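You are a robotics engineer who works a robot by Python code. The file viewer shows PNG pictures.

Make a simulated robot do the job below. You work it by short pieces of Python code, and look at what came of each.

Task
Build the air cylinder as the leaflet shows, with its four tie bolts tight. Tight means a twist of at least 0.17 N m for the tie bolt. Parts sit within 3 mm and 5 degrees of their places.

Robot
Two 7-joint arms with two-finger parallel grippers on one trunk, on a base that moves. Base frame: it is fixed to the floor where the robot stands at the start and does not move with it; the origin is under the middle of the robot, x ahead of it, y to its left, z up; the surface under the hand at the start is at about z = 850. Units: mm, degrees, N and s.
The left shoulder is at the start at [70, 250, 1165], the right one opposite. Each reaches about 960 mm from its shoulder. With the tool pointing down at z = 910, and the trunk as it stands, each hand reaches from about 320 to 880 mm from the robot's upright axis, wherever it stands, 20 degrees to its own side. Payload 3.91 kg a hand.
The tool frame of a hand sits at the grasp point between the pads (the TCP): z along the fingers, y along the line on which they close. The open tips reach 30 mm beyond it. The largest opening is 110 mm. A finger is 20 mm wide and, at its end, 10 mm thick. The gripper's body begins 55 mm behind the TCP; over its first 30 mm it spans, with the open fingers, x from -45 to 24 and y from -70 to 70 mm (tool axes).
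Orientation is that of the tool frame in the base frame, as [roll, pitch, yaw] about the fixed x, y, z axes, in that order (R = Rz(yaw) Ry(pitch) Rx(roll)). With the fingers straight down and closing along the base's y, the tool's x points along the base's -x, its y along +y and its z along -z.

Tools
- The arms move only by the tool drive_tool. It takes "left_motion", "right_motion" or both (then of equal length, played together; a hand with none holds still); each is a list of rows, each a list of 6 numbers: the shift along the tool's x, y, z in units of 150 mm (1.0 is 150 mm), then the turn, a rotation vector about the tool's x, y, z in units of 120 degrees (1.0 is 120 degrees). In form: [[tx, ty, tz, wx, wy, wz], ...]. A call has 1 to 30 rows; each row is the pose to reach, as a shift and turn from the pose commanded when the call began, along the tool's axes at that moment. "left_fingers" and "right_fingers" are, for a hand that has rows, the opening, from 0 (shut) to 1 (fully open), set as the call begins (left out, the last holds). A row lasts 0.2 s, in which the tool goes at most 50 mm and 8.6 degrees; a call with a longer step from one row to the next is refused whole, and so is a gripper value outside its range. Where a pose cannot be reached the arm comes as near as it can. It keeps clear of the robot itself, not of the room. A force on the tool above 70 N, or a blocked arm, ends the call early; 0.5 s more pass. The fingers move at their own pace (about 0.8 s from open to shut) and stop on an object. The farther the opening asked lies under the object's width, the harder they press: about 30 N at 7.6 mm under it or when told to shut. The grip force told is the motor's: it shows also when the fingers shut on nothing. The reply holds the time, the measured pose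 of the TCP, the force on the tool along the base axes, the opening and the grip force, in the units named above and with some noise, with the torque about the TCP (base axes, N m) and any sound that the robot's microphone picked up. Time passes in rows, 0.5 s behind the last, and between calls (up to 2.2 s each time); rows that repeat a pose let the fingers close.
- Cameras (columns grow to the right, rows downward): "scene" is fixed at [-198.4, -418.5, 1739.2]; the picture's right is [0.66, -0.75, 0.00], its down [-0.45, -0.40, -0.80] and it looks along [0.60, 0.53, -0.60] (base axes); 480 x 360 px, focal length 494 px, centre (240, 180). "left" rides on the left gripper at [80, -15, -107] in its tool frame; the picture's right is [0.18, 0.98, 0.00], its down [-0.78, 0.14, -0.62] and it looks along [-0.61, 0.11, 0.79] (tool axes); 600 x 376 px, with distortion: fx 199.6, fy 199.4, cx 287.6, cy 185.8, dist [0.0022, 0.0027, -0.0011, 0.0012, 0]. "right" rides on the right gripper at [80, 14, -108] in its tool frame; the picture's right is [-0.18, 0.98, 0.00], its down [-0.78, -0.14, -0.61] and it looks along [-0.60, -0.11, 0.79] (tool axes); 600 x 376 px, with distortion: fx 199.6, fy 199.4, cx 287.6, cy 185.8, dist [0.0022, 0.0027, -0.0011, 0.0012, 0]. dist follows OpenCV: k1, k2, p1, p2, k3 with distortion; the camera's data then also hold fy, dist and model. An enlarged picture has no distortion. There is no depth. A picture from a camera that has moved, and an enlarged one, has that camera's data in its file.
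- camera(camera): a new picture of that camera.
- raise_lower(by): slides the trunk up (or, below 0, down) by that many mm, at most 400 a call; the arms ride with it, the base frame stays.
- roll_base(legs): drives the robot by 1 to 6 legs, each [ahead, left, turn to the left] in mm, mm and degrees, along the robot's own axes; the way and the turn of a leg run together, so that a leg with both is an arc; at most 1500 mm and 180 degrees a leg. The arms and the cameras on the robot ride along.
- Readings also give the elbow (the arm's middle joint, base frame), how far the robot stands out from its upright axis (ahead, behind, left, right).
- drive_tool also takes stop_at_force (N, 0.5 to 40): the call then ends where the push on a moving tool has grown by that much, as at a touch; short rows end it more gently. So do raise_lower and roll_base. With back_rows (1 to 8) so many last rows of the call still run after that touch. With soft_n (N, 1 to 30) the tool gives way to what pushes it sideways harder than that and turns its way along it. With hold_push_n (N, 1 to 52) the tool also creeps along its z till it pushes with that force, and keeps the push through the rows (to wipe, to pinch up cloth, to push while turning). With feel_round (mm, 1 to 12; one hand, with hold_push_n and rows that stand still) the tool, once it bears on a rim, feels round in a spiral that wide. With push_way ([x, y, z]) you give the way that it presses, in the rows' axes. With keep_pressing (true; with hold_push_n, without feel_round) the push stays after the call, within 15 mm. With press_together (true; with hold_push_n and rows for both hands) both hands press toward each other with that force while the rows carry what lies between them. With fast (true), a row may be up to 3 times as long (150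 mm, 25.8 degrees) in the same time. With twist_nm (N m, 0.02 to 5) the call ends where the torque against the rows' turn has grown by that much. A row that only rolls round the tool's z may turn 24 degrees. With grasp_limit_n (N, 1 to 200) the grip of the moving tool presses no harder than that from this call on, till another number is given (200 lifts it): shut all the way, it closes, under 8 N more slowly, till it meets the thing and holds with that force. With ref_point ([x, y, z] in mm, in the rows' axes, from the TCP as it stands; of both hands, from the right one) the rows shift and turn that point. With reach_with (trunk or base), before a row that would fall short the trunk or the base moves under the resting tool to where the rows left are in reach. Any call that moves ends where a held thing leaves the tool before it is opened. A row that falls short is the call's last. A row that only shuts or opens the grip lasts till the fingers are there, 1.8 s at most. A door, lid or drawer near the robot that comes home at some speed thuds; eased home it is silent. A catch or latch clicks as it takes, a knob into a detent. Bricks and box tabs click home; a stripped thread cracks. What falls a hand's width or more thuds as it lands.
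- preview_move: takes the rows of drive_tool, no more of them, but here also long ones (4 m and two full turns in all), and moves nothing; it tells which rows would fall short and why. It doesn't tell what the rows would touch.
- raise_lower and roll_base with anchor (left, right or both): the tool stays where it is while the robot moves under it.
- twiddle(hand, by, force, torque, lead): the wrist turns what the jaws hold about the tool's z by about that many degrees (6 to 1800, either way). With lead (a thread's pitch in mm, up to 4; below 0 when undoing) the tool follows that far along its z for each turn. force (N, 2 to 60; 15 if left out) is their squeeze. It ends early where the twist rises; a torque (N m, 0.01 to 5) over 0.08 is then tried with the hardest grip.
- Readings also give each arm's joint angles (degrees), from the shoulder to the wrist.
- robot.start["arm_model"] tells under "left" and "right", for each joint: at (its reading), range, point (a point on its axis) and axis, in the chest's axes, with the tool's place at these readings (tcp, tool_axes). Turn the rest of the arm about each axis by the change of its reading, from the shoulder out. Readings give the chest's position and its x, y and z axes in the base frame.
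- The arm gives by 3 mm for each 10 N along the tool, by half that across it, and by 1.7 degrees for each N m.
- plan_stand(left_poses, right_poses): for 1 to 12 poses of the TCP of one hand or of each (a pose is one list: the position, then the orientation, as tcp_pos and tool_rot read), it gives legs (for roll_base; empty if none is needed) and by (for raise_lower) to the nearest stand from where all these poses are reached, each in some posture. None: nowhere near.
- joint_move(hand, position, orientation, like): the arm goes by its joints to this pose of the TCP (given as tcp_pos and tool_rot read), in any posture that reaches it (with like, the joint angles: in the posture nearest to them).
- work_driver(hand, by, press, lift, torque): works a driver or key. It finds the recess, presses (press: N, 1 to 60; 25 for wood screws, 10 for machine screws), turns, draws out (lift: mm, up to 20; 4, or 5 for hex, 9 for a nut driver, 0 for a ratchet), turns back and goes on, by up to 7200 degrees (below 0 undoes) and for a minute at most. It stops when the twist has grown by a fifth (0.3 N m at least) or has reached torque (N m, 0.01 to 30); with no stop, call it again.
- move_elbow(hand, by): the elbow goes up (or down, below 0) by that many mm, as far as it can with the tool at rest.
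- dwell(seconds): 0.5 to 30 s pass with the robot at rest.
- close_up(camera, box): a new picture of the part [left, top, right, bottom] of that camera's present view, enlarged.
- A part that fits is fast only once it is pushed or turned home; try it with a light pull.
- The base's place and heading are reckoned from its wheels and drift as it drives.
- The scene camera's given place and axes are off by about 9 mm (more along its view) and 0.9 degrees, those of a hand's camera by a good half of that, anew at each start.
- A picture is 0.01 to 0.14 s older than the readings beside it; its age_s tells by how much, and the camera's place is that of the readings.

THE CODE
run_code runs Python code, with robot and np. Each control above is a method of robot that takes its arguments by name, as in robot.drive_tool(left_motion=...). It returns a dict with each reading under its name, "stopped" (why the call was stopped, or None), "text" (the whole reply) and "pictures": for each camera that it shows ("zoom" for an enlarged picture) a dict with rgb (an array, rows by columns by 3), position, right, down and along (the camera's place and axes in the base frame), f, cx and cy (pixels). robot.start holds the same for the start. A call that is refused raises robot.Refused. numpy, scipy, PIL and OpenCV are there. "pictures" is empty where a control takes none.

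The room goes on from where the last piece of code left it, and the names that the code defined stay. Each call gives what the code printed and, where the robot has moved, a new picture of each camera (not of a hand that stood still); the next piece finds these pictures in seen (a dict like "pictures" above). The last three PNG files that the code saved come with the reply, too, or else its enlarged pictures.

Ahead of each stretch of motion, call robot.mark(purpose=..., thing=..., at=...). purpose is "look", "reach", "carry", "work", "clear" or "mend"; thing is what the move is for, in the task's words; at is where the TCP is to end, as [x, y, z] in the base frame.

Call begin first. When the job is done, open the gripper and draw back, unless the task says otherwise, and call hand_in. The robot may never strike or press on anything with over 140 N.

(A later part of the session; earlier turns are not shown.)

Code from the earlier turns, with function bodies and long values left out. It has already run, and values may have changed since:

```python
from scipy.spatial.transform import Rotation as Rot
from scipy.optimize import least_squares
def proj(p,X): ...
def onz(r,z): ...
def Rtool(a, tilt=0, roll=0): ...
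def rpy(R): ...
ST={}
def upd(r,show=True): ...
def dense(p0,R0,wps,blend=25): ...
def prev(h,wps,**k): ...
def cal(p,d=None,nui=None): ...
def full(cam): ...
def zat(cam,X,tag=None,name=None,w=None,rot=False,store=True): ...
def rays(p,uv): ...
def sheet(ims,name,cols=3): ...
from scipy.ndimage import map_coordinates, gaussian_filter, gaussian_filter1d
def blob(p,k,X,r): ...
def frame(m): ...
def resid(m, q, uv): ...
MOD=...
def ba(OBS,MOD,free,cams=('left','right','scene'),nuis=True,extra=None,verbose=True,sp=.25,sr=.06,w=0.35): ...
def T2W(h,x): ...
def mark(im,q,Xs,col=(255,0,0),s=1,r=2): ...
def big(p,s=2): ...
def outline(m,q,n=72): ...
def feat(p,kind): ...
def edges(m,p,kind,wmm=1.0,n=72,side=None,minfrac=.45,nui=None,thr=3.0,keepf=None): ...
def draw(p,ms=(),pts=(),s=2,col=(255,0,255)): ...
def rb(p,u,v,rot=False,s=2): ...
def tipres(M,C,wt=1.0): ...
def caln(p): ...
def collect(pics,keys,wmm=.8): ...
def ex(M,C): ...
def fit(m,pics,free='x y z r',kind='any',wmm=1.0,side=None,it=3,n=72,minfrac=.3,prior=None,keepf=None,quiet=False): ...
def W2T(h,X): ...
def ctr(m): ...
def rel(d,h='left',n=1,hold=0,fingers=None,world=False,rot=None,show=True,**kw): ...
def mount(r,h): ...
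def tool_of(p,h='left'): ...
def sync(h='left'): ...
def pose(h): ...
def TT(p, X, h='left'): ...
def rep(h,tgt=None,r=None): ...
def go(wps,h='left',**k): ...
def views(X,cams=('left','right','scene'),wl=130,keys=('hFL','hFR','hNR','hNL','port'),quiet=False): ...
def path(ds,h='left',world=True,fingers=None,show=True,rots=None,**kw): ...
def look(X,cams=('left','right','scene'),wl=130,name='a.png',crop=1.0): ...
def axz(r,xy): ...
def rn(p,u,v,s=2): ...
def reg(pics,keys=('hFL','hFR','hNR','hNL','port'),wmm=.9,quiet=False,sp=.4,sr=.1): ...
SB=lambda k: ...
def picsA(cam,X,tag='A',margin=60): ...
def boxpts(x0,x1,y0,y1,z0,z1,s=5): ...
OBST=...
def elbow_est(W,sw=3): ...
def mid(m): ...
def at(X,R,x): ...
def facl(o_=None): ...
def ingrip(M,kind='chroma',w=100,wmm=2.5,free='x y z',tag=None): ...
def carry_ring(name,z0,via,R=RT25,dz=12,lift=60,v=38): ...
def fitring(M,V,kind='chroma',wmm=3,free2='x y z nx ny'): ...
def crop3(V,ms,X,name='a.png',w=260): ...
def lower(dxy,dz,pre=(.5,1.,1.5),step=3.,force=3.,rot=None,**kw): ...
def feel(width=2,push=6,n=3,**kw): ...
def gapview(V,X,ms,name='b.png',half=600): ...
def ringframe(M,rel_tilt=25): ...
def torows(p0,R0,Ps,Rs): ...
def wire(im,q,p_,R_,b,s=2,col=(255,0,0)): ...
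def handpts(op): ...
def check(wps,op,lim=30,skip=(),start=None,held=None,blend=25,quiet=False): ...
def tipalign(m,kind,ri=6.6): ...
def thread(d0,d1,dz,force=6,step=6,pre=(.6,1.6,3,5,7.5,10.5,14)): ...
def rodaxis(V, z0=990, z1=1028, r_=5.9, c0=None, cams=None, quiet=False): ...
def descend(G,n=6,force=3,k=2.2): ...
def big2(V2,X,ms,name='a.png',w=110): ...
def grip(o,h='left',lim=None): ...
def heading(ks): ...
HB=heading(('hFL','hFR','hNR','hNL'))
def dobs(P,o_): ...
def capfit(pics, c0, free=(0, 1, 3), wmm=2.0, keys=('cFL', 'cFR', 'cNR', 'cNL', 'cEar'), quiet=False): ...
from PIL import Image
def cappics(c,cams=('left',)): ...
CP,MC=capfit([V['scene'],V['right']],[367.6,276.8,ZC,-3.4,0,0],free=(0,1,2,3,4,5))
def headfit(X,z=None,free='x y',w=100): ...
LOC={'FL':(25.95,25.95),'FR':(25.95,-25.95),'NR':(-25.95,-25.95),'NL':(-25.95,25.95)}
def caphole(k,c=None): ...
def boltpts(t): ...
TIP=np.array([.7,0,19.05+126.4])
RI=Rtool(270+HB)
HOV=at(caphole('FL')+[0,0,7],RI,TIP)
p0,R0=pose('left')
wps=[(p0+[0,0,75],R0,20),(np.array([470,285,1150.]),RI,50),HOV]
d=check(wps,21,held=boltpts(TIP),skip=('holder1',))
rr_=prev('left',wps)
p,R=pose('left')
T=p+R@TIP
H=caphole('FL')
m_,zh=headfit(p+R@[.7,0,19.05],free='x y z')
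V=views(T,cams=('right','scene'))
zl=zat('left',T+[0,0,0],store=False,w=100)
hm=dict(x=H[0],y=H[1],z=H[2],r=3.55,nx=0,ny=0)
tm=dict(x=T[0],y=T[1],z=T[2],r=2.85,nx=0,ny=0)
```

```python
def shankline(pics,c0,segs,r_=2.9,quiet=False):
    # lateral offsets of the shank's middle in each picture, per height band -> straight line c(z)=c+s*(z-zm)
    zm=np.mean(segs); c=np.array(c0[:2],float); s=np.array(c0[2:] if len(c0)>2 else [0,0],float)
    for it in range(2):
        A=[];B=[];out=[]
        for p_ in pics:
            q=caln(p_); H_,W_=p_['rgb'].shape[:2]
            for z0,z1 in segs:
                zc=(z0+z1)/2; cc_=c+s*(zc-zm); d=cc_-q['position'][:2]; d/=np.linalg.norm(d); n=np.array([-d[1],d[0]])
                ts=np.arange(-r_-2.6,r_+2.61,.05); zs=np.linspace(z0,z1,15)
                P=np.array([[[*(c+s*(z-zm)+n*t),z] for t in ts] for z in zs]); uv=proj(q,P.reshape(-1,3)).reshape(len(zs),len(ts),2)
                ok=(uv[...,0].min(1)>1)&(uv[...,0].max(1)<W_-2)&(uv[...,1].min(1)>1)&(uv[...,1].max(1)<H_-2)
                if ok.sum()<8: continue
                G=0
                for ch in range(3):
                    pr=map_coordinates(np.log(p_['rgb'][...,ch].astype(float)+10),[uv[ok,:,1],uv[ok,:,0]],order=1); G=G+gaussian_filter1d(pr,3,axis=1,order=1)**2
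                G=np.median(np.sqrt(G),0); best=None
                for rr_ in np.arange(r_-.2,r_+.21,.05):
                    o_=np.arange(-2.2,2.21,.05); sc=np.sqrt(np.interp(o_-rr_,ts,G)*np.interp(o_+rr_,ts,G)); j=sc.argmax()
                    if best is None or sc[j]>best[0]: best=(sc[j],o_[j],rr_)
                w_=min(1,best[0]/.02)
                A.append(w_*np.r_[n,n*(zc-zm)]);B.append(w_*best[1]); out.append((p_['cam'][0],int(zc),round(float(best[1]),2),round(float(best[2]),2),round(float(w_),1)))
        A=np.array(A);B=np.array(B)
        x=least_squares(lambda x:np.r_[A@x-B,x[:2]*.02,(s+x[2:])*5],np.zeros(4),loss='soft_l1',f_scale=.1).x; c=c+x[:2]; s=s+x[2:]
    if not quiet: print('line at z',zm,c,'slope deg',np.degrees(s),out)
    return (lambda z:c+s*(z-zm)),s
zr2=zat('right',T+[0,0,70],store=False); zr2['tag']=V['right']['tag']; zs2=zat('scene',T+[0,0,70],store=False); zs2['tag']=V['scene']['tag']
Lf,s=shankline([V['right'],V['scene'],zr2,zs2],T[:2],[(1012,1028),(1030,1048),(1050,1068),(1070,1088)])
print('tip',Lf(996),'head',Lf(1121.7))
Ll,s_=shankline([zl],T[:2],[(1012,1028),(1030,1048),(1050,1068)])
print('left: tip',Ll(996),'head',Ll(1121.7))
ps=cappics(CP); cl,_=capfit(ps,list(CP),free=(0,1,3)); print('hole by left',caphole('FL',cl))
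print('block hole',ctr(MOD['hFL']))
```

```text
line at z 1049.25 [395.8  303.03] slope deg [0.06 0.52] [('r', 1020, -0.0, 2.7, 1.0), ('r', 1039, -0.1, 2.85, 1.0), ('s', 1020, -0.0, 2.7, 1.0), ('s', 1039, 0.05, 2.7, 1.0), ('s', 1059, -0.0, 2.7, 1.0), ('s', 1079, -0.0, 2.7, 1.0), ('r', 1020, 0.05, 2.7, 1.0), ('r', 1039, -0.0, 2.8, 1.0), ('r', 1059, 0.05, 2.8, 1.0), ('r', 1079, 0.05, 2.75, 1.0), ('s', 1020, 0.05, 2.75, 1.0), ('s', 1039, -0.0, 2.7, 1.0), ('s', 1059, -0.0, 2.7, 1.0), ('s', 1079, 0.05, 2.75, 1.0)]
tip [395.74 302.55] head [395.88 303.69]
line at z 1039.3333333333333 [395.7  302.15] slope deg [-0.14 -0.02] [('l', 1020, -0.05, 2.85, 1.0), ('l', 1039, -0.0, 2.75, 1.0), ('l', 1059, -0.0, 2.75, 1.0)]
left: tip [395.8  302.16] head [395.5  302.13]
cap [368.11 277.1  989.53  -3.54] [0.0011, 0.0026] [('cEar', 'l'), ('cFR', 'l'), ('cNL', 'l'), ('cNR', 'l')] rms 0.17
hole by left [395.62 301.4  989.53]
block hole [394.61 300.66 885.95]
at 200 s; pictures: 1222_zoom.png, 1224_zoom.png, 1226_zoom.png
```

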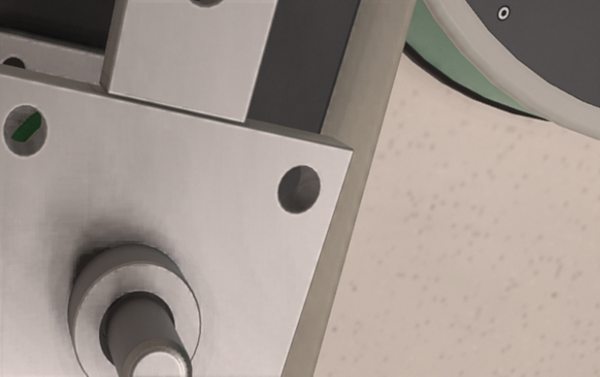

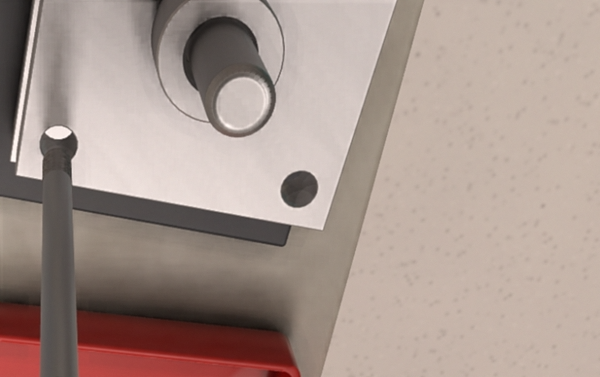

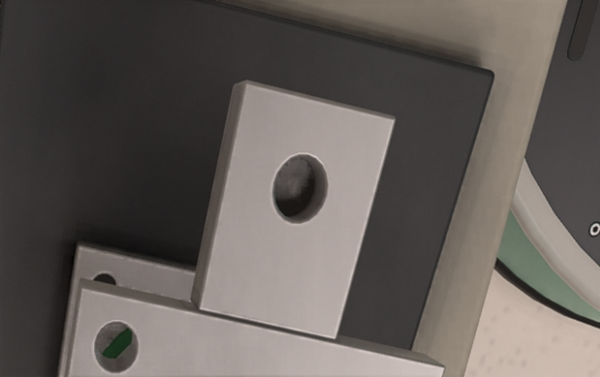

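```python
TIP=np.array([.6,0,145.1])
r=thread((-.4,-1.25),(-.9,-1.6),104,force=4,step=7,pre=(.5,1.6,3.2,5,7,9,12,16))
```

```text
t=205.8 left pos [ 395.   301.5 1038.1] rot [179.9, -0.2, -93.2] F [-1.4, 1.2, 0.0] T [0.01, 0.0, -0.02] open 20.8 grip 17.9
   q [109.9, 64.1, -103.3, 121.8, 99.8, -89.2, 143.5] elbow [171.0, 601.2, 1230.1] chest [-77.6, 1.0, 1169.4]
   err [ 0.56 -0.17  1.16] [ 0.03 -0.16  0.05]
at 206 s; pictures: scene, left
```

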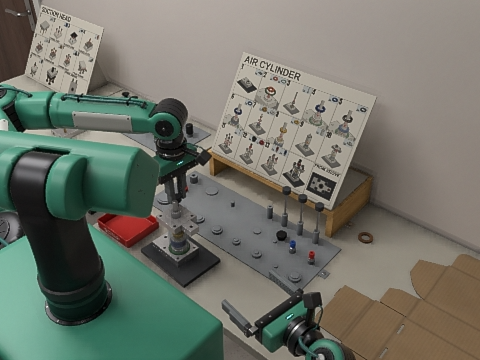

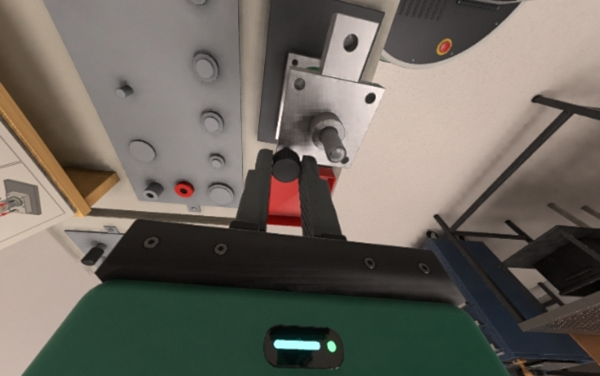

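```python
sync('left'); p,R=pose('left'); print(p,rpy(R))
T=p+R@TIP; print('tip guess',T,'block hole',ctr(MOD['hFL']))
m_,zh=headfit(p+R@[.55,0,19.2],free='x y z'); print('head top in tool',TT(zh,ctr(m_)))
V=views([380,290,905],cams=('right','scene'))
tm=dict(x=T[0],y=T[1],z=T[2],r=2.75,nx=0,ny=0)
def cropat(p_,X,ms=(),half=150,s=4):
    im=draw(p_,ms,s=s); u,v=(proj(caln(p_),X)+.5)*s; u,v=int(u),int(v); im=np.pad(im,((half*2,half*2),(half*2,half*2),(0,0))); return im[v:v+4*half,u:u+4*half]
sheet([cropat(V[c],T,[MOD['hFL'],tm]) for c in ('right','scene')]+[cropat(V[c],T) for c in ('right','scene')],'a.png',cols=2)
```

```text
[ 394.29  301.89 1037.89] [179.77  -0.26 -93.1 ]
tip guess [393.65 300.66 892.8 ] block hole [394.61 300.66 885.95]
{'x': 394.28, 'y': 301.31, 'z': 1018.65, 'r': 10.9, 'h': 12.8, 'nx': 0, 'ny': 0} ['l:69:0.02']
head top in tool [ 0.49 -0.1  19.24]
reg ('right', 'g83') ['hFR', 'hNR', 'hNL'] [ 0.25  0.36 -0.08 -0.05  0.07  0.06]
reg ('scene', 'g84') ['hFR', 'hNR', 'hNL', 'port'] [-0.02 -0.03  0.14 -0.   -0.    0.  ]
at 206 s; pictures: a.png
```

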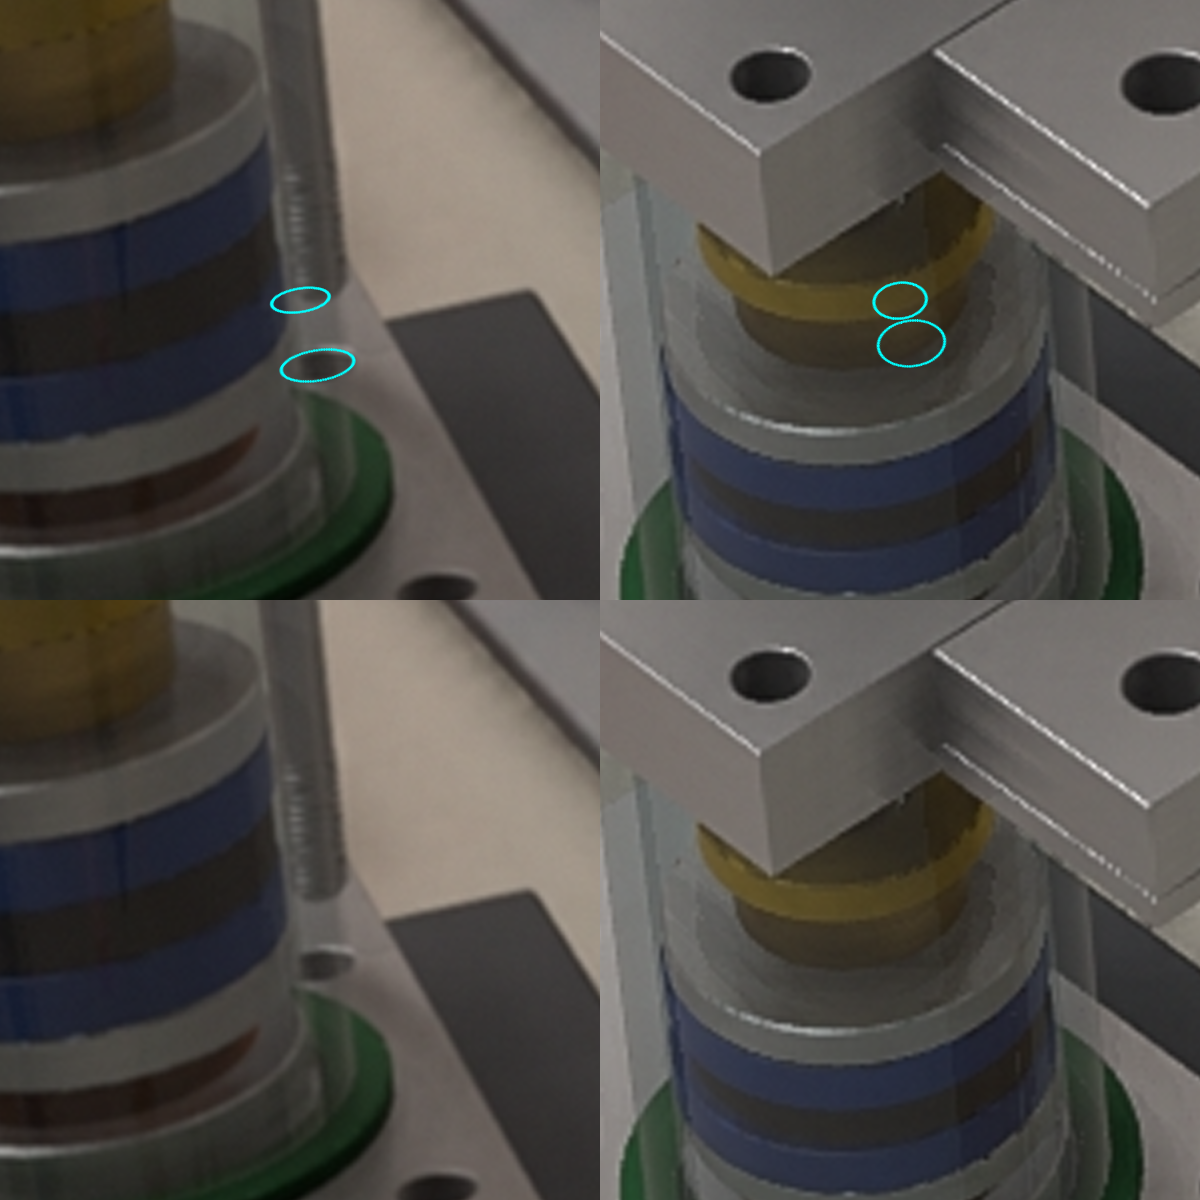

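```python
r=path([[-.4,-.2,-z] for z in (1.5,3.5,5.5,7,8,9,10,11,12,13,14,15)],stop_at_force=3.5)
```

```text
t=208.3 left pos [ 394.1  301.4 1026.7] rot [179.8, -0.2, -93.2] F [-0.8, 0.5, 0.1] T [-0.01, 0.03, 0.02] open 20.8 grip 18.2
   q [108.5, 64.2, -103.7, 122.1, 98.5, -88.1, 143.7] elbow [174.5, 599.8, 1227.0] chest [-77.8, 1.1, 1169.5]
   err [ 0.21 -0.29  3.81] [ 0.06 -0.03 -0.1 ]
   >> stopped in row 10 (left hand): the force on the tool changed by as much as was asked; the commanded pose now lies on the row's line, as far along as the tool got ["stopped in row 10 (left hand): the force on the tool changed by as much as was asked; the commanded pose now lies on the row's line, as far along as the tool got"]
at 208 s; pictures: scene, left
```

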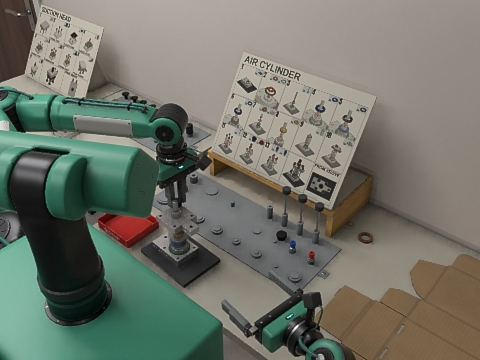

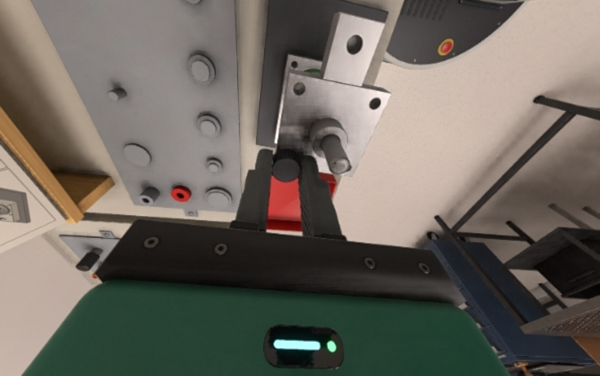

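```python
sync('left'); p,R=pose('left'); print(p,rpy(R))
m_,zh=headfit(p+R@[.55,0,19.2],free='x y z'); print('head top in tool',TT(zh,ctr(m_)))
V=views([385,290,995],cams=('right','scene'))
CP2,MC=capfit([V['scene'],V['right']],list(CP[:4])+[0,0],free=(0,1,2,3))
zg=zat('right',[385,290,895],store=False)
Image.fromarray(draw(V['right'],[m_],s=2)).save('a.png'); Image.fromarray(draw(V['scene'],[m_],s=2)).save('b.png'); Image.fromarray(big(zg,2)).save('c.png')
```

```text
[ 394.11  301.04 1026.85] [179.77  -0.29 -93.11]
{'x': 394.05, 'y': 300.71, 'z': 1007.03, 'r': 10.9, 'h': 12.8, 'nx': 0, 'ny': 0} ['l:68:0.06']
head top in tool [ 0.23 -0.04 19.82]
reg ('right', 'g85') ['hFR', 'hNR', 'hNL'] [ 0.22  0.45 -0.14 -0.07  0.08  0.07]
reg ('scene', 'g86') ['hFR', 'hNR', 'hNL', 'port'] [-0.06  0.    0.15 -0.01  0.    0.02]
cap [367.98 276.77 989.58  -3.39] [0.0, 0.0] [('cEar', 'r'), ('cEar', 's'), ('cFL', 'r'), ('cFR', 'r'), ('cFR', 's'), ('cNL', 'r'), ('cNL', 's'), ('cNR', 'r'), ('cNR', 's')] rms 0.138
at 208 s; pictures: a.png, b.png, c.png
```

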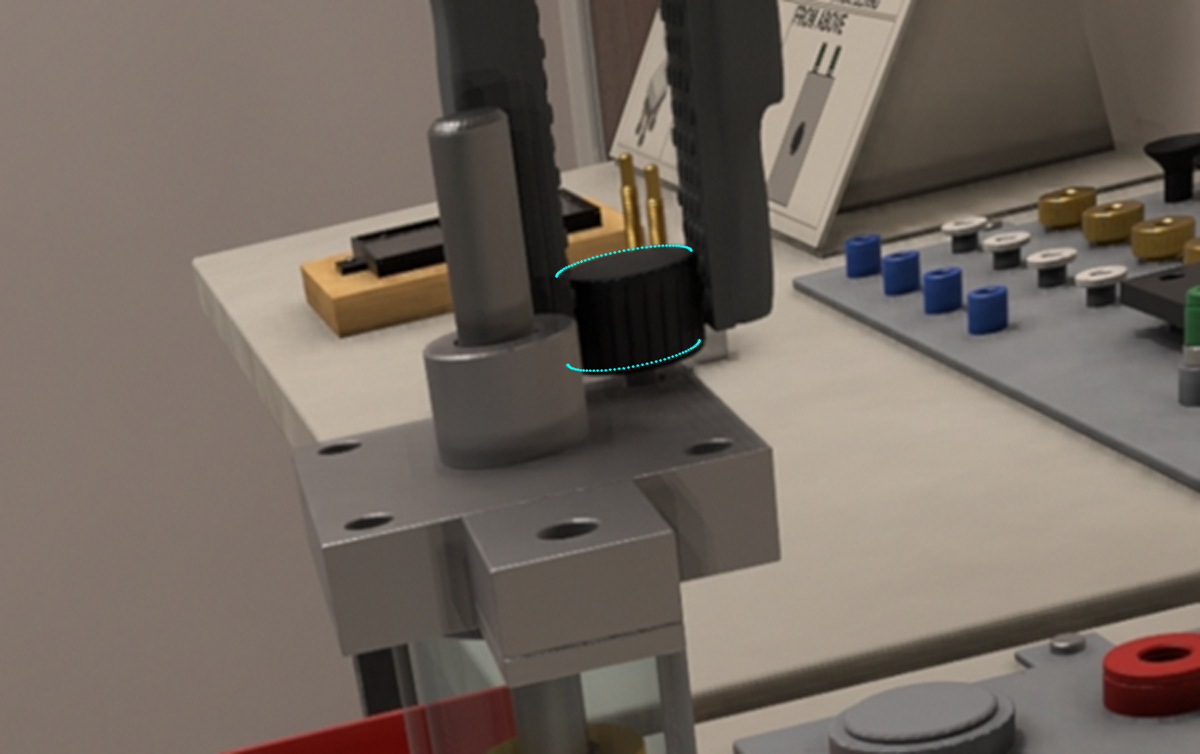

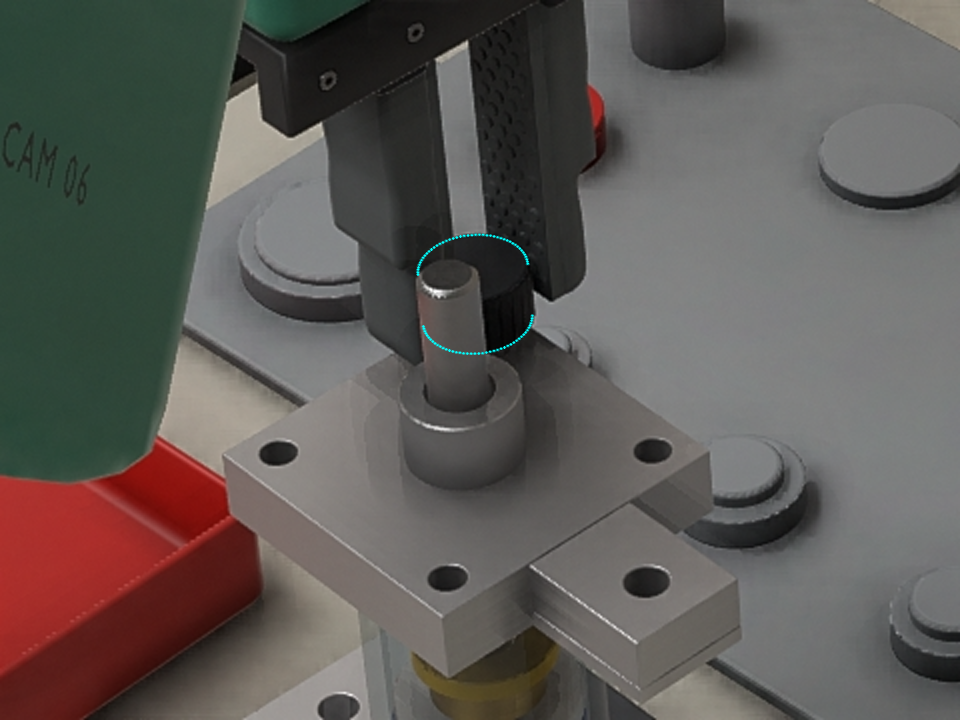

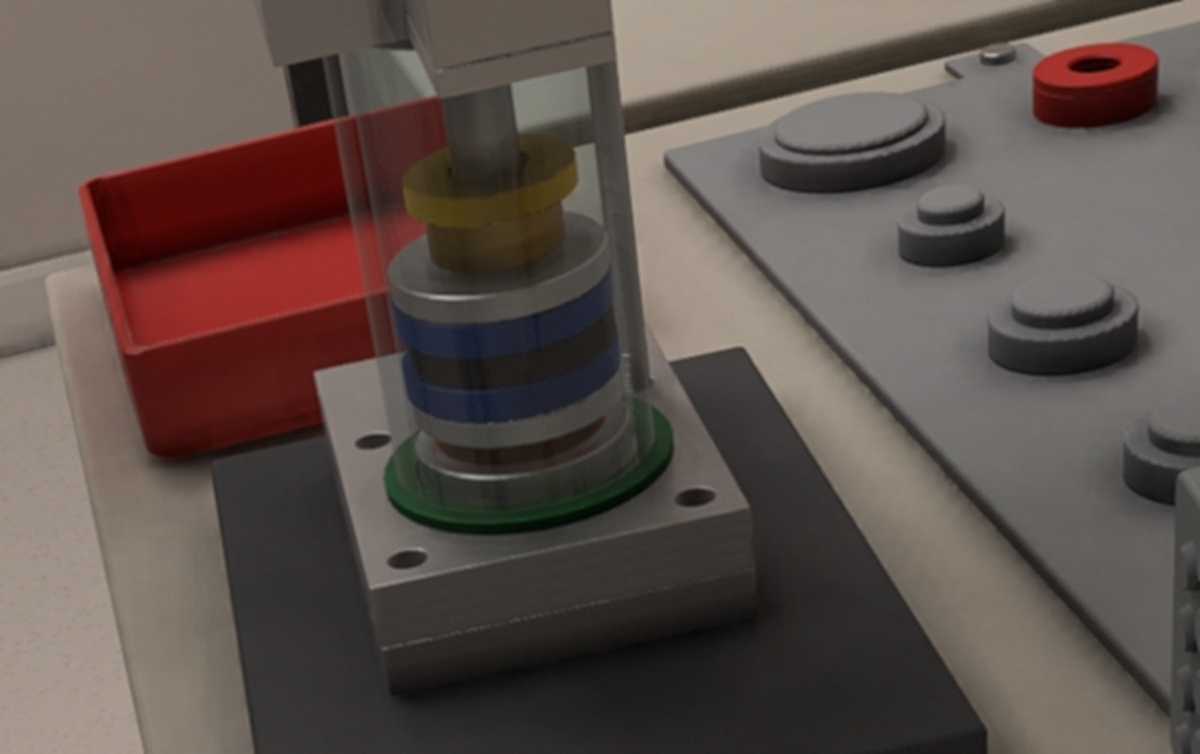

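```python
robot.mark(purpose='work',thing='tie bolt',at=[394.3,301.0,1023.0])
t0=ST['time']
r=upd(robot.twiddle(hand='left',by=90,force=15,lead=1.0),False); rep('left',None,r); print(r['text'])
```

```text
t=215.1 left pos [ 393.4  301.7 1027. ] rot [-179.7, -0.3, 176.6] F [-0.5, 0.2, -0.3] T [-0.02, -0.04, 0.04] open 32.9 grip 0.1
   q [86.5, 64.2, -77.2, 122.1, 94.1, -98.8, 54.8] elbow [181.0, 601.6, 1155.8] chest [-76.8, 0.3, 1165.8]
   >> None ['left_mean force: [0.13, -0.06, 0.17]', 'fingers rolled: 90.0', 'strokes: 2']
time: 215.1
left_tcp_pos: [393.4, 301.7, 1027.0]
left_tool_rot: [-179.7, -0.3, 176.6]
left_wrist_force: [-0.5, 0.2, -0.3]
left_mean force: [0.13, -0.06, 0.17]
left_torque: [-0.02, -0.04, 0.04]
left_opening: 32.9
left_grasp_force: 0.1
left_joint angles: [86.5, 64.2, -77.2, 122.1, 94.1, -98.8, 54.8]
left_elbow: [181.0, 601.6, 1155.8]
right_tcp_pos: [297.9, -26.9, 999.7]
right_tool_rot: [169.9, -88.1, 90.4]
right_wrist_force: [-0.1, 0.6, -0.2]
right_mean force: [-0.08, 0.03, 0.04]
right_torque: [0.01, -0.01, 0.0]
right_opening: 109.9
right_grasp_force: 0.1
right_joint angles: [51.9, 56.7, -80.9, 137.3, -72.0, 1.8, -49.4]
right_elbow: [179.1, -576.2, 1019.9]
trunk travel left (down, up): [-604.0, 336.0]
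robot x, y, heading: [-80.8, 3.4, -0.0]
stands out: [529.0, 290.0, 678.0, 645.0]
chest position: [-76.8, 0.3, 1165.8]
chest axes: [[1.0, -0.0015, -0.003], [0.0015, 1.0, -0.0003], [0.003, 0.0003, 1.0]]
fingers rolled: 90.0
strokes: 2
at 215 s; pictures: scene, left
```

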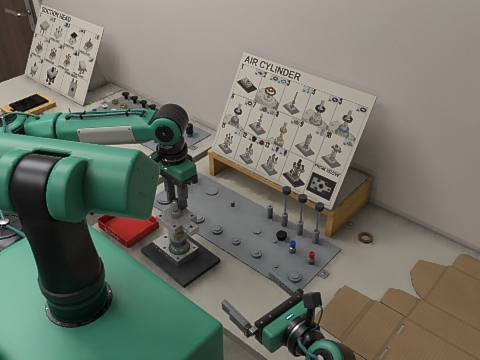

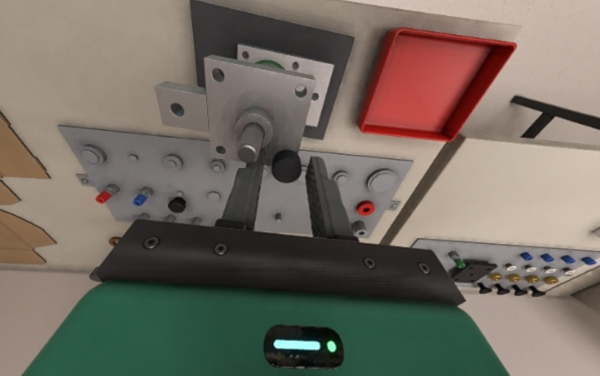

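```python
V0=V
sync('left'); p,R=pose('left'); print(p,rpy(R))
m_,zh=headfit([394.6,300.8,1007.2],free='x y z'); print('head top in tool',TT(zh,ctr(m_)))
V=views([385,290,995],cams=('right','scene'))
CP2,MC=capfit([V['scene'],V['right']],list(CP[:4])+[0,0],free=(0,1,2,3))
ps=cappics(CP2); cl,_=capfit(ps,list(CP2),free=(0,1,2,3))
Image.fromarray(draw(V['right'],[m_],s=2)).save('a.png'); Image.fromarray(draw(V['scene'],[m_],s=2)).save('b.png'); Image.fromarray(draw(zh,[m_],s=2)).save('c.png')
```

```text
[ 394.78  300.73 1026.75] [-179.87   -0.23  176.55]
{'x': 394.89, 'y': 301.14, 'z': 1007.28, 'r': 10.9, 'h': 12.8, 'nx': 0, 'ny': 0} ['l:68:0.03']
head top in tool [-0.17  0.46 19.47]
reg ('right', 'g87') ['hFR', 'hNR', 'hNL'] [ 0.25  0.47 -0.13 -0.07  0.08  0.08]
reg ('scene', 'g88') ['hFR', 'hNR', 'hNL', 'port'] [-0.07  0.01  0.15 -0.01  0.    0.02]
cap [367.95 276.78 989.57  -3.36] [0.0, 0.0] [('cEar', 'r'), ('cEar', 's'), ('cFL', 'r'), ('cFR', 'r'), ('cFR', 's'), ('cNL', 'r'), ('cNL', 's'), ('cNR', 'r'), ('cNR', 's')] rms 0.141
cap [368.28 277.01 990.4   -3.36] [0.0, 0.0] [('cEar', 'l'), ('cFR', 'l'), ('cNL', 'l'), ('cNR', 'l')] rms 0.056
at 215 s; pictures: a.png, b.png, c.png
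```

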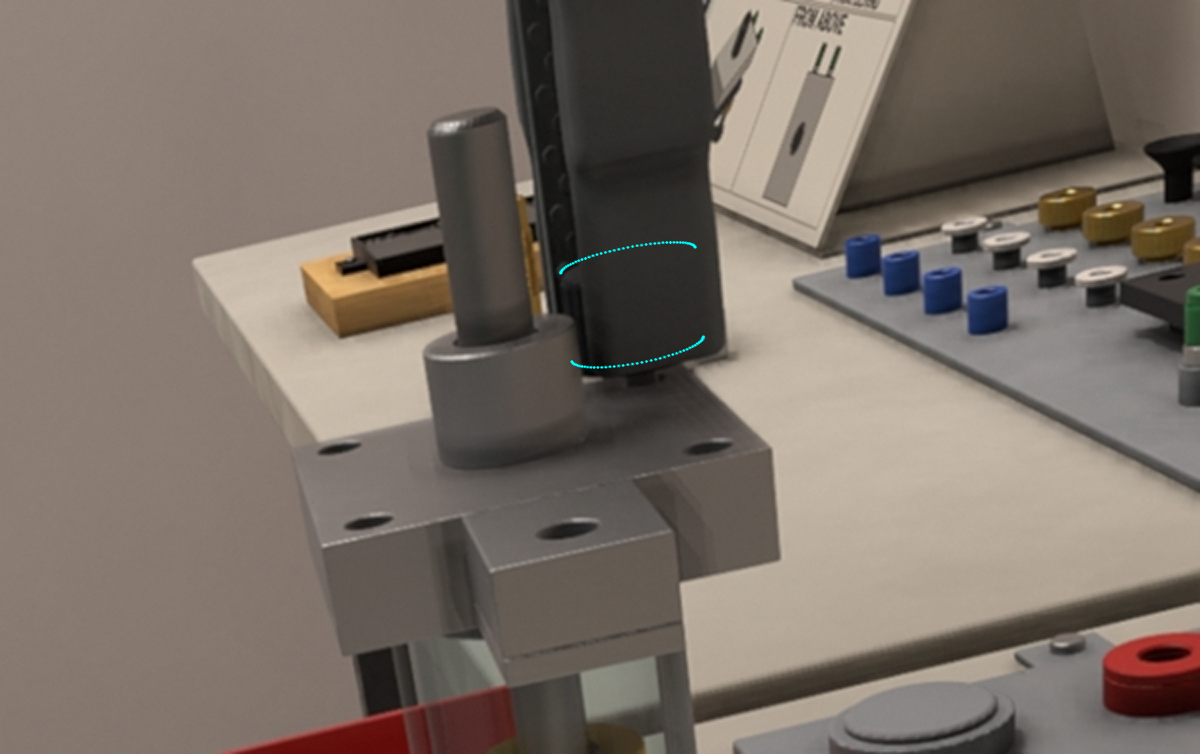

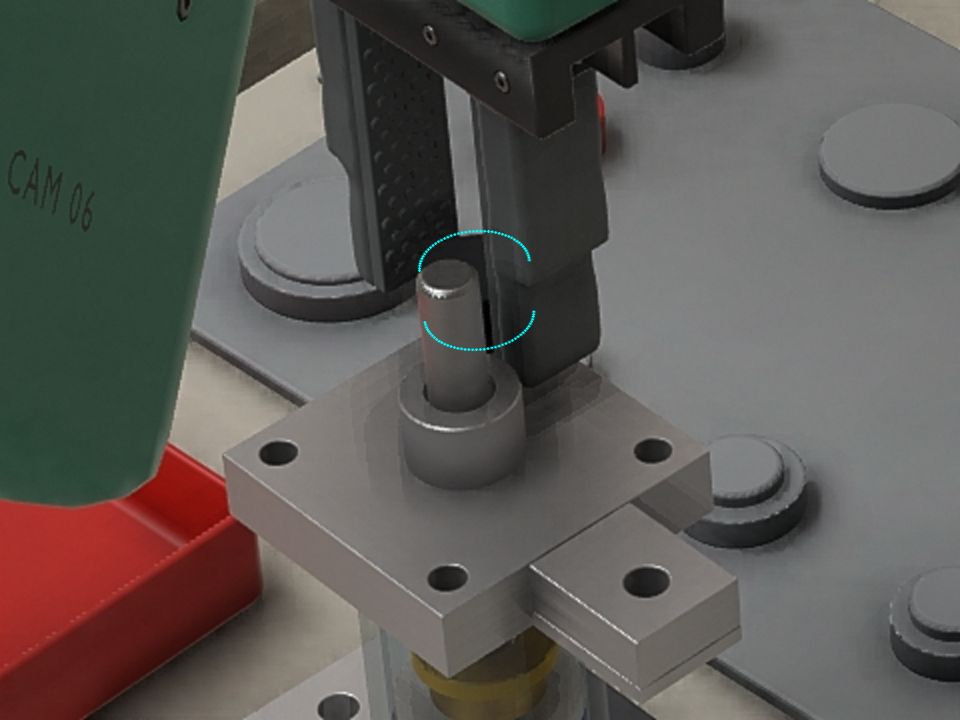

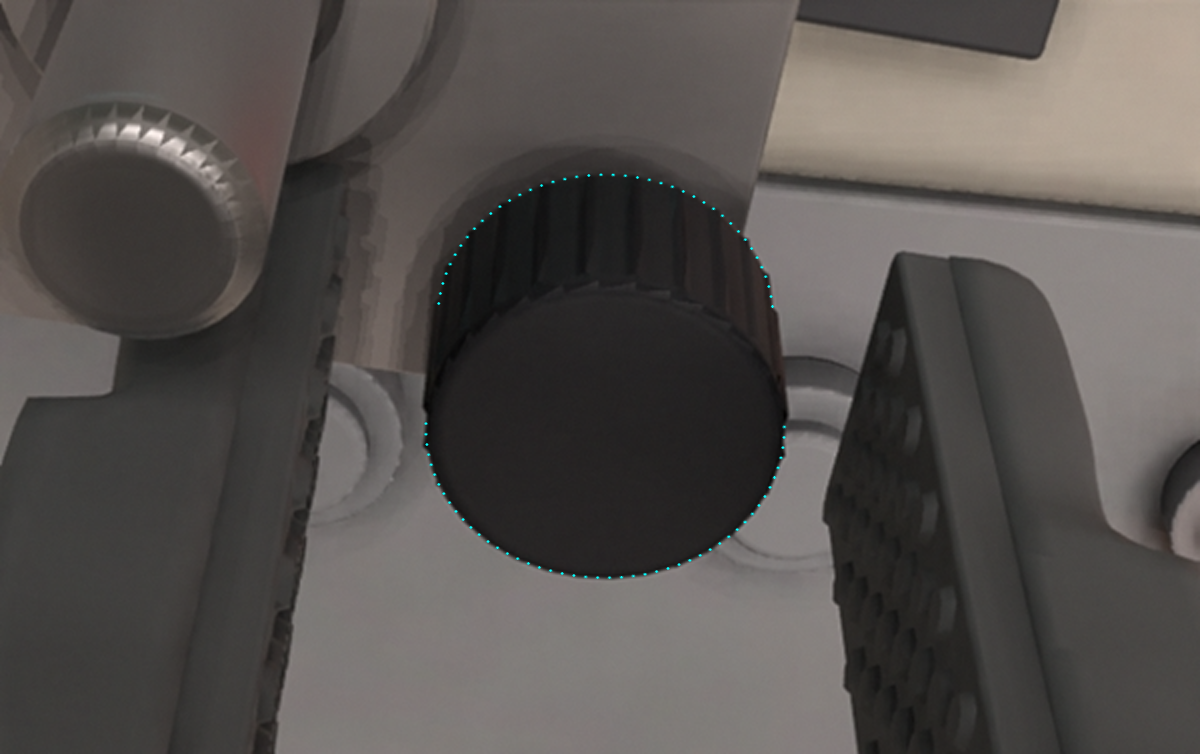

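```python
def heard(r): return [l for l in r['text'].split('\n') if 'heard' in l]
def rolls(deg,dz=0,fingers=None,shift=(0,0,0),**kw):
    n=int(np.ceil(abs(deg)/24-1e-6)); fr=[0]+list(np.linspace(0,1,n+1)[1:])
    p0,R0=pose('left'); sh=np.array(shift,float)@R0
    r=path([sh*f+[0,0,dz*f] for f in fr],world=False,rots=[[0,0,deg*f] for f in fr],fingers=fingers,show=False,**kw)
    print(f"t{ST['time']} {deg:+.0f} pos {ST['left_tcp_pos']} yaw {ST['left_tool_rot'][2]} F {ST['left_wrist_force']} T {ST['left_torque']} op {ST['left_opening']} g {ST['left_grasp_force']} elb {ST['left_elbow'][2]}",r['stopped'] or '',heard(r) or '')
    return r
def aof():
    R=pose('left')[1]; return np.degrees(np.arctan2(R[1,0],R[0,0]))
def back(a_top,shift=(0,0,0)):
    d=(a_top-aof()+180)%360-180
    return rolls(-d,fingers=28,shift=shift)
def run(n,a_top,pitch=1.0,first=True,tw=.1):
    for i in range(n):
        if i or first: back(a_top)
        r=rolls(96,dz=pitch*96/360,fingers=18.3,twist_nm=tw,grasp_limit_n=200)
        if r['stopped']: return r
    return r
def gapnow(k,zguess):
    sync('left'); H=caphole(k)
    m_,zh=headfit([H[0],H[1],zguess],free='x y z'); ps=cappics(CP2); cl,_=capfit(ps,list(CP2),free=(0,1,2,3))
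    print('head top in tool',TT(zh,ctr(m_)),'head top over cap',round(m_['z']-cl[2],2)); return m_,zh
r=run(4,270.2)
```

```text
t216.6 -94 pos [394.5, 300.8, 1025.1] yaw -89.3 F [0.0, -0.4, 0.1] T [0.01, -0.04, 0.0] op 28.1 g 0.1 elb 1159.6  
t218.2 +96 pos [394.3, 301.2, 1025.2] yaw 174.1 F [-1.4, 1.5, -0.7] T [-0.04, 0.04, 0.01] op 20.8 g 11.1 elb 1156.9  
t220.3 -96 pos [394.2, 301.2, 1026.1] yaw -89.7 F [0.9, 0.2, 0.3] T [0.0, 0.01, 0.0] op 28.0 g 0.0 elb 1158.6  
t221.8 +96 pos [394.5, 302.1, 1024.8] yaw 174.2 F [-1.4, 2.0, -0.9] T [0.13, 0.05, 0.05] op 21.0 g 8.9 elb 1157.7  
t223.3 -96 pos [394.7, 302.0, 1024.8] yaw -89.6 F [0.9, 1.1, 0.0] T [-0.01, 0.01, 0.01] op 27.8 g 0.1 elb 1162.0  
t224.9 +96 pos [394.4, 301.5, 1024.5] yaw 174.1 F [3.7, -0.6, 0.1] T [-0.01, -0.05, 0.01] op 20.9 g 8.6 elb 1156.7  
t226.7 -96 pos [394.5, 300.0, 1024.3] yaw -89.4 F [0.5, -0.1, -0.1] T [0.03, -0.01, 0.01] op 27.7 g 0.0 elb 1161.8  
t228.3 +96 pos [392.5, 302.3, 1024.5] yaw 174.5 F [-0.8, 0.8, 0.2] T [0.01, 0.0, 0.01] op 21.0 g 9.0 elb 1159.5
at 228 s; pictures: scene, left
```

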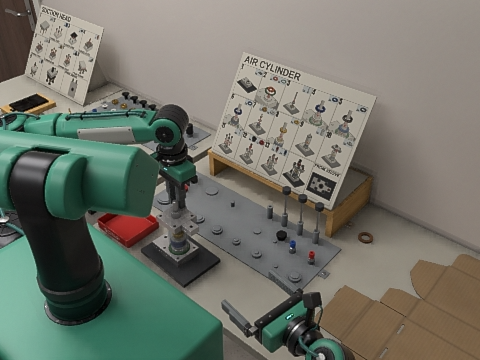

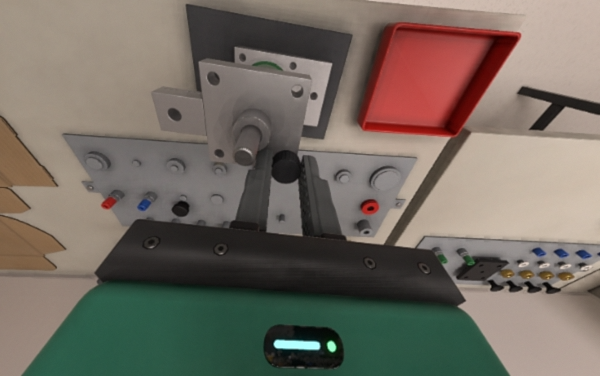

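```python
m_,zh=gapnow('FL',1006); print(pose('left')[0],rpy(pose('left')[1]))
V=views([385,290,995],cams=('right','scene'))
Image.fromarray(draw(V['right'],[],s=2)).save('a.png'); Image.fromarray(draw(zh,[m_],s=2)).save('c.png')
```

```text
{'x': 394.01, 'y': 301.33, 'z': 1004.79, 'r': 10.9, 'h': 12.8, 'nx': 0, 'ny': 0} ['l:71:0.04']
cap [367.45 277.22 988.89  -3.38] [0.0, 0.0] [('cEar', 'l'), ('cFR', 'l'), ('cNL', 'l'), ('cNR', 'l')] rms 0.061
head top in tool [-0.16 -0.14 18.44] head top over cap 15.9
[ 393.94  301.52 1023.23] [-179.88   -0.24  174.46]
reg ('right', 'g89') ['hFR', 'hNR', 'hNL'] [ 0.08 -0.05 -0.01  0.08  0.06  0.02]
reg ('scene', 'g90') ['hFR', 'hNR', 'hNL', 'port'] [-0.07 -0.    0.14 -0.01  0.    0.02]
at 228 s; pictures: a.png, c.png
```

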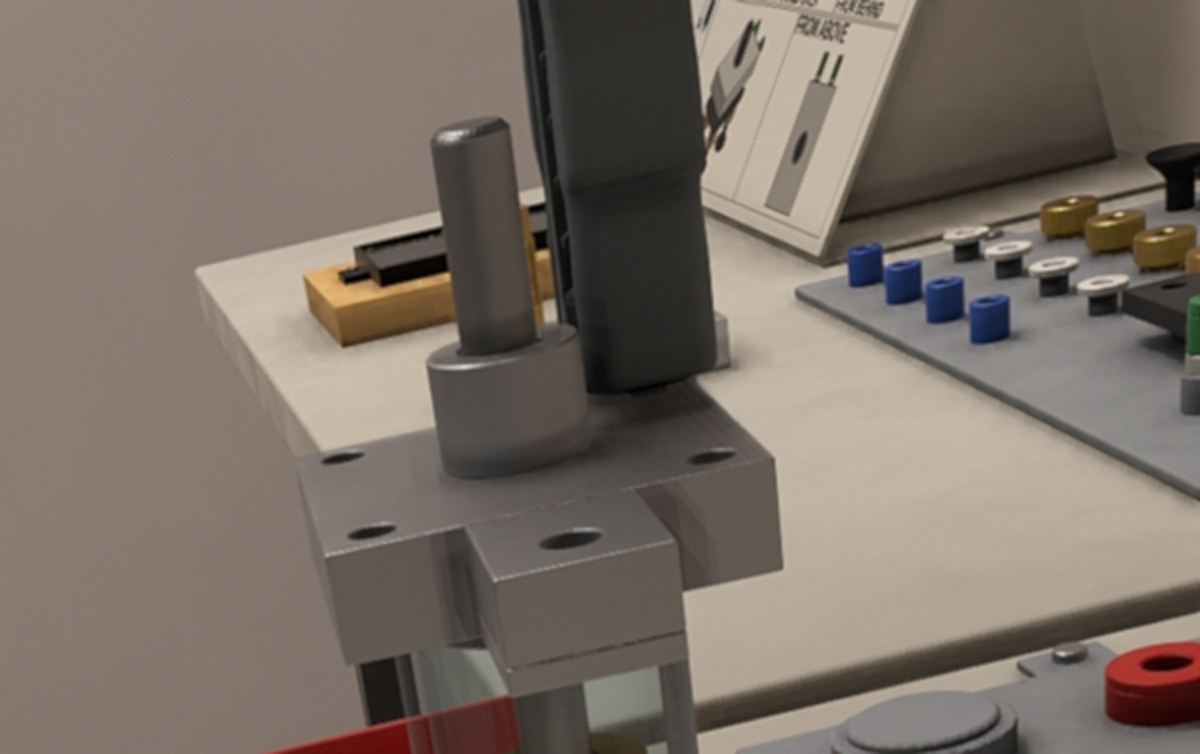

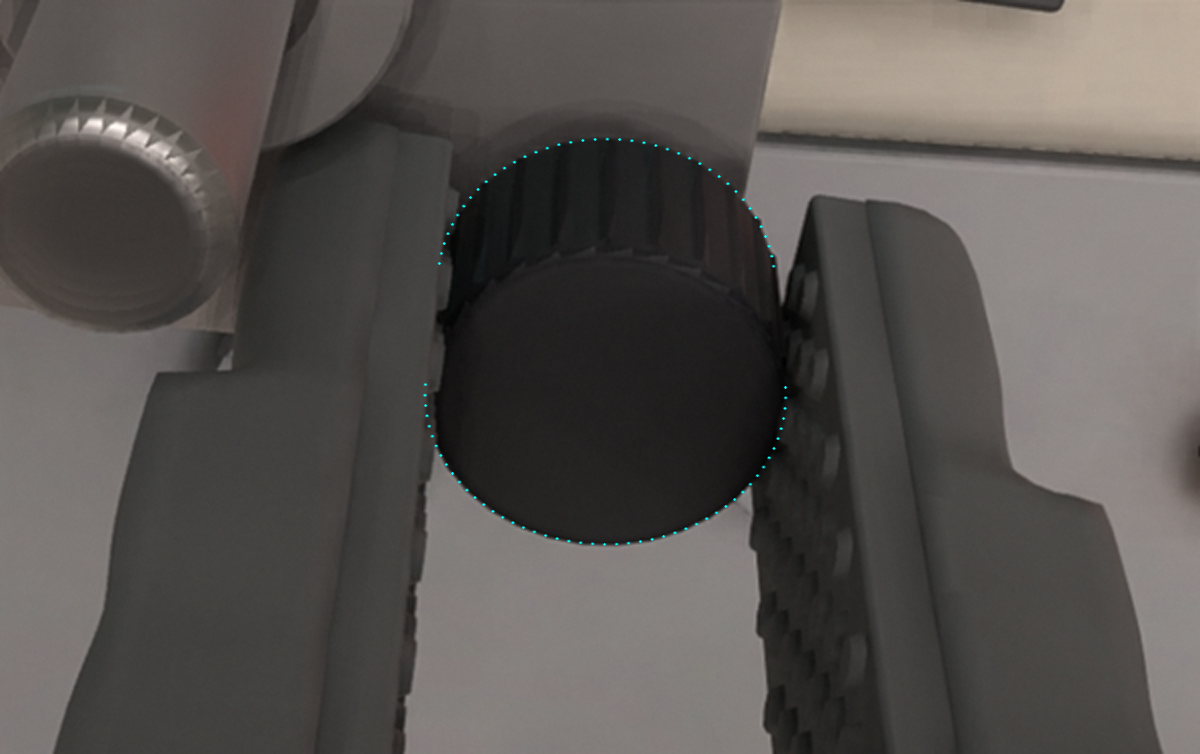

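```python
back(270.2,shift=(0,0,1.0))
r=run(8,270.2,first=False)
m_,zh=gapnow('FL',1004)
```

```text
t229.8 -96 pos [393.7, 301.9, 1025.3] yaw -90.0 F [0.1, -0.8, 0.0] T [-0.01, 0.01, -0.01] op 28.0 g 0.0 elb 1160.6  
t231.4 +96 pos [393.9, 302.1, 1025.2] yaw 174.0 F [-0.3, 1.9, 0.3] T [0.01, 0.08, 0.01] op 21.4 g 9.6 elb 1153.9  
t233.3 -96 pos [394.7, 301.8, 1027.1] yaw -89.6 F [0.2, -0.7, 0.1] T [-0.01, -0.01, 0.0] op 28.4 g 0.1 elb 1161.6  
t235.1 +96 pos [393.4, 300.9, 1025.2] yaw 173.7 F [3.7, 2.4, 7.4] T [0.03, -0.08, 0.03] op 21.2 g 11.6 elb 1156.7  
t237.0 -96 pos [393.8, 301.4, 1026.0] yaw -89.6 F [-0.1, -1.1, -0.2] T [0.02, -0.03, -0.04] op 28.1 g 0.0 elb 1152.1  
t238.7 +96 pos [394.2, 301.6, 1025.3] yaw 173.7 F [-1.1, 1.2, 2.0] T [0.1, 0.08, 0.09] op 20.8 g 9.4 elb 1155.9  
t240.4 -96 pos [393.9, 302.0, 1023.5] yaw -89.8 F [0.2, -1.0, 0.8] T [-0.04, 0.04, 0.0] op 28.1 g 0.0 elb 1155.4  
t242.1 +96 pos [395.0, 301.9, 1024.7] yaw 174.0 F [-1.6, 2.3, 0.2] T [0.06, 0.0, 0.0] op 21.2 g 8.3 elb 1153.1  
t243.8 -96 pos [395.5, 301.6, 1025.2] yaw -90.1 F [0.6, 0.4, 0.7] T [0.0, 0.01, 0.0] op 27.9 g 0.1 elb 1160.1  
t245.3 +96 pos [393.4, 301.8, 1024.8] yaw 173.7 F [-0.4, 0.5, 2.3] T [0.06, 0.01, 0.05] op 21.2 g 9.6 elb 1154.5  
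t247.0 -96 pos [394.7, 301.1, 1024.8] yaw -90.0 F [-0.2, 0.6, -0.7] T [0.0, 0.02, -0.02] op 27.7 g 0.1 elb 1158.6  
t248.5 +96 pos [394.5, 301.6, 1024.4] yaw 174.0 F [0.0, 2.7, 0.2] T [0.06, -0.04, 0.0] op 21.4 g 9.8 elb 1159.9  
t250.2 -96 pos [393.4, 301.3, 1024.3] yaw -90.0 F [0.0, 0.0, -0.6] T [0.0, -0.01, 0.0] op 28.4 g 0.1 elb 1156.0  
t251.7 +96 pos [393.9, 301.1, 1024.3] yaw 174.0 F [2.1, 2.1, 2.0] T [0.02, 0.0, 0.0] op 21.3 g 11.5 elb 1151.4  
t253.2 -96 pos [394.3, 301.8, 1023.2] yaw -89.6 F [-0.4, -0.1, 1.0] T [0.0, -0.02, 0.01] op 28.1 g 0.1 elb 1158.0  
t255.0 +96 pos [393.7, 301.1, 1023.5] yaw 174.0 F [-0.9, 1.3, 0.2] T [0.0, 0.0, 0.01] op 21.3 g 9.0 elb 1154.5  
{'x': 393.96, 'y': 301.52, 'z': 1003.89, 'r': 10.9, 'h': 12.8, 'nx': 0, 'ny': 0} ['l:72:0.03']
cap [367.54 277.44 989.94  -3.4 ] [0.0, 0.0] [('cEar', 'l'), ('cFR', 'l'), ('cNL', 'l'), ('cNR', 'l')] rms 0.057
head top in tool [ 0.15 -0.19 19.06] head top over cap 13.95
at 255 s; pictures: scene, 1333_zoom.png, 1335_zoom.png, 1337_zoom.png
```

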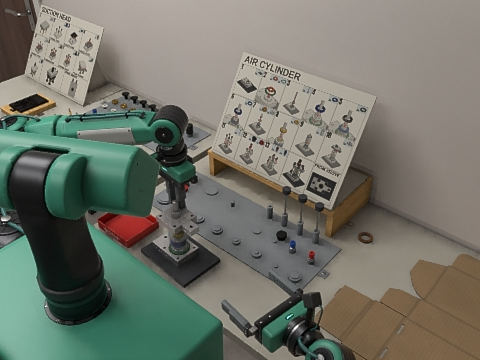

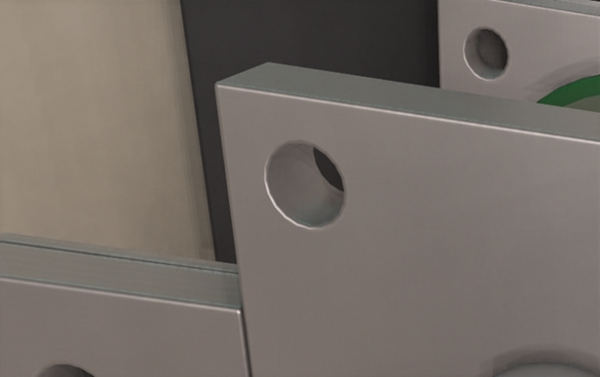

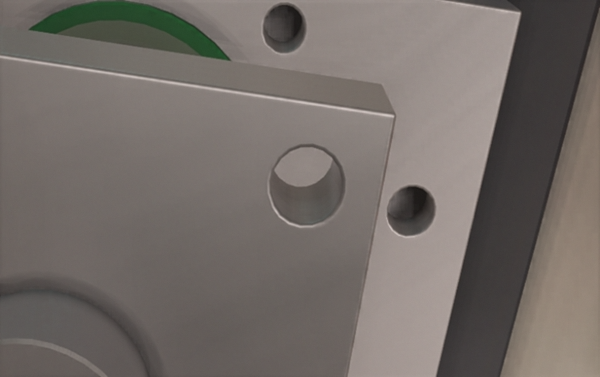

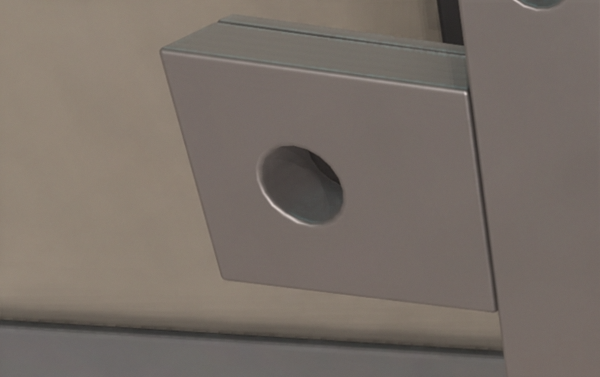

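```python
back(270.2)
H=caphole('FL')
zr=zat('right',H+[0,0,5],store=False,w=60)
Image.fromarray(big(zr,2)).save('a.png')
```

```text
t256.9 -96 pos [393.5, 301.5, 1024.6] yaw -89.5 F [-0.1, 1.1, -0.1] T [-0.02, -0.01, -0.04] op 28.2 g 0.1 elb 1159.5
at 257 s; pictures: scene, left, a.png
```

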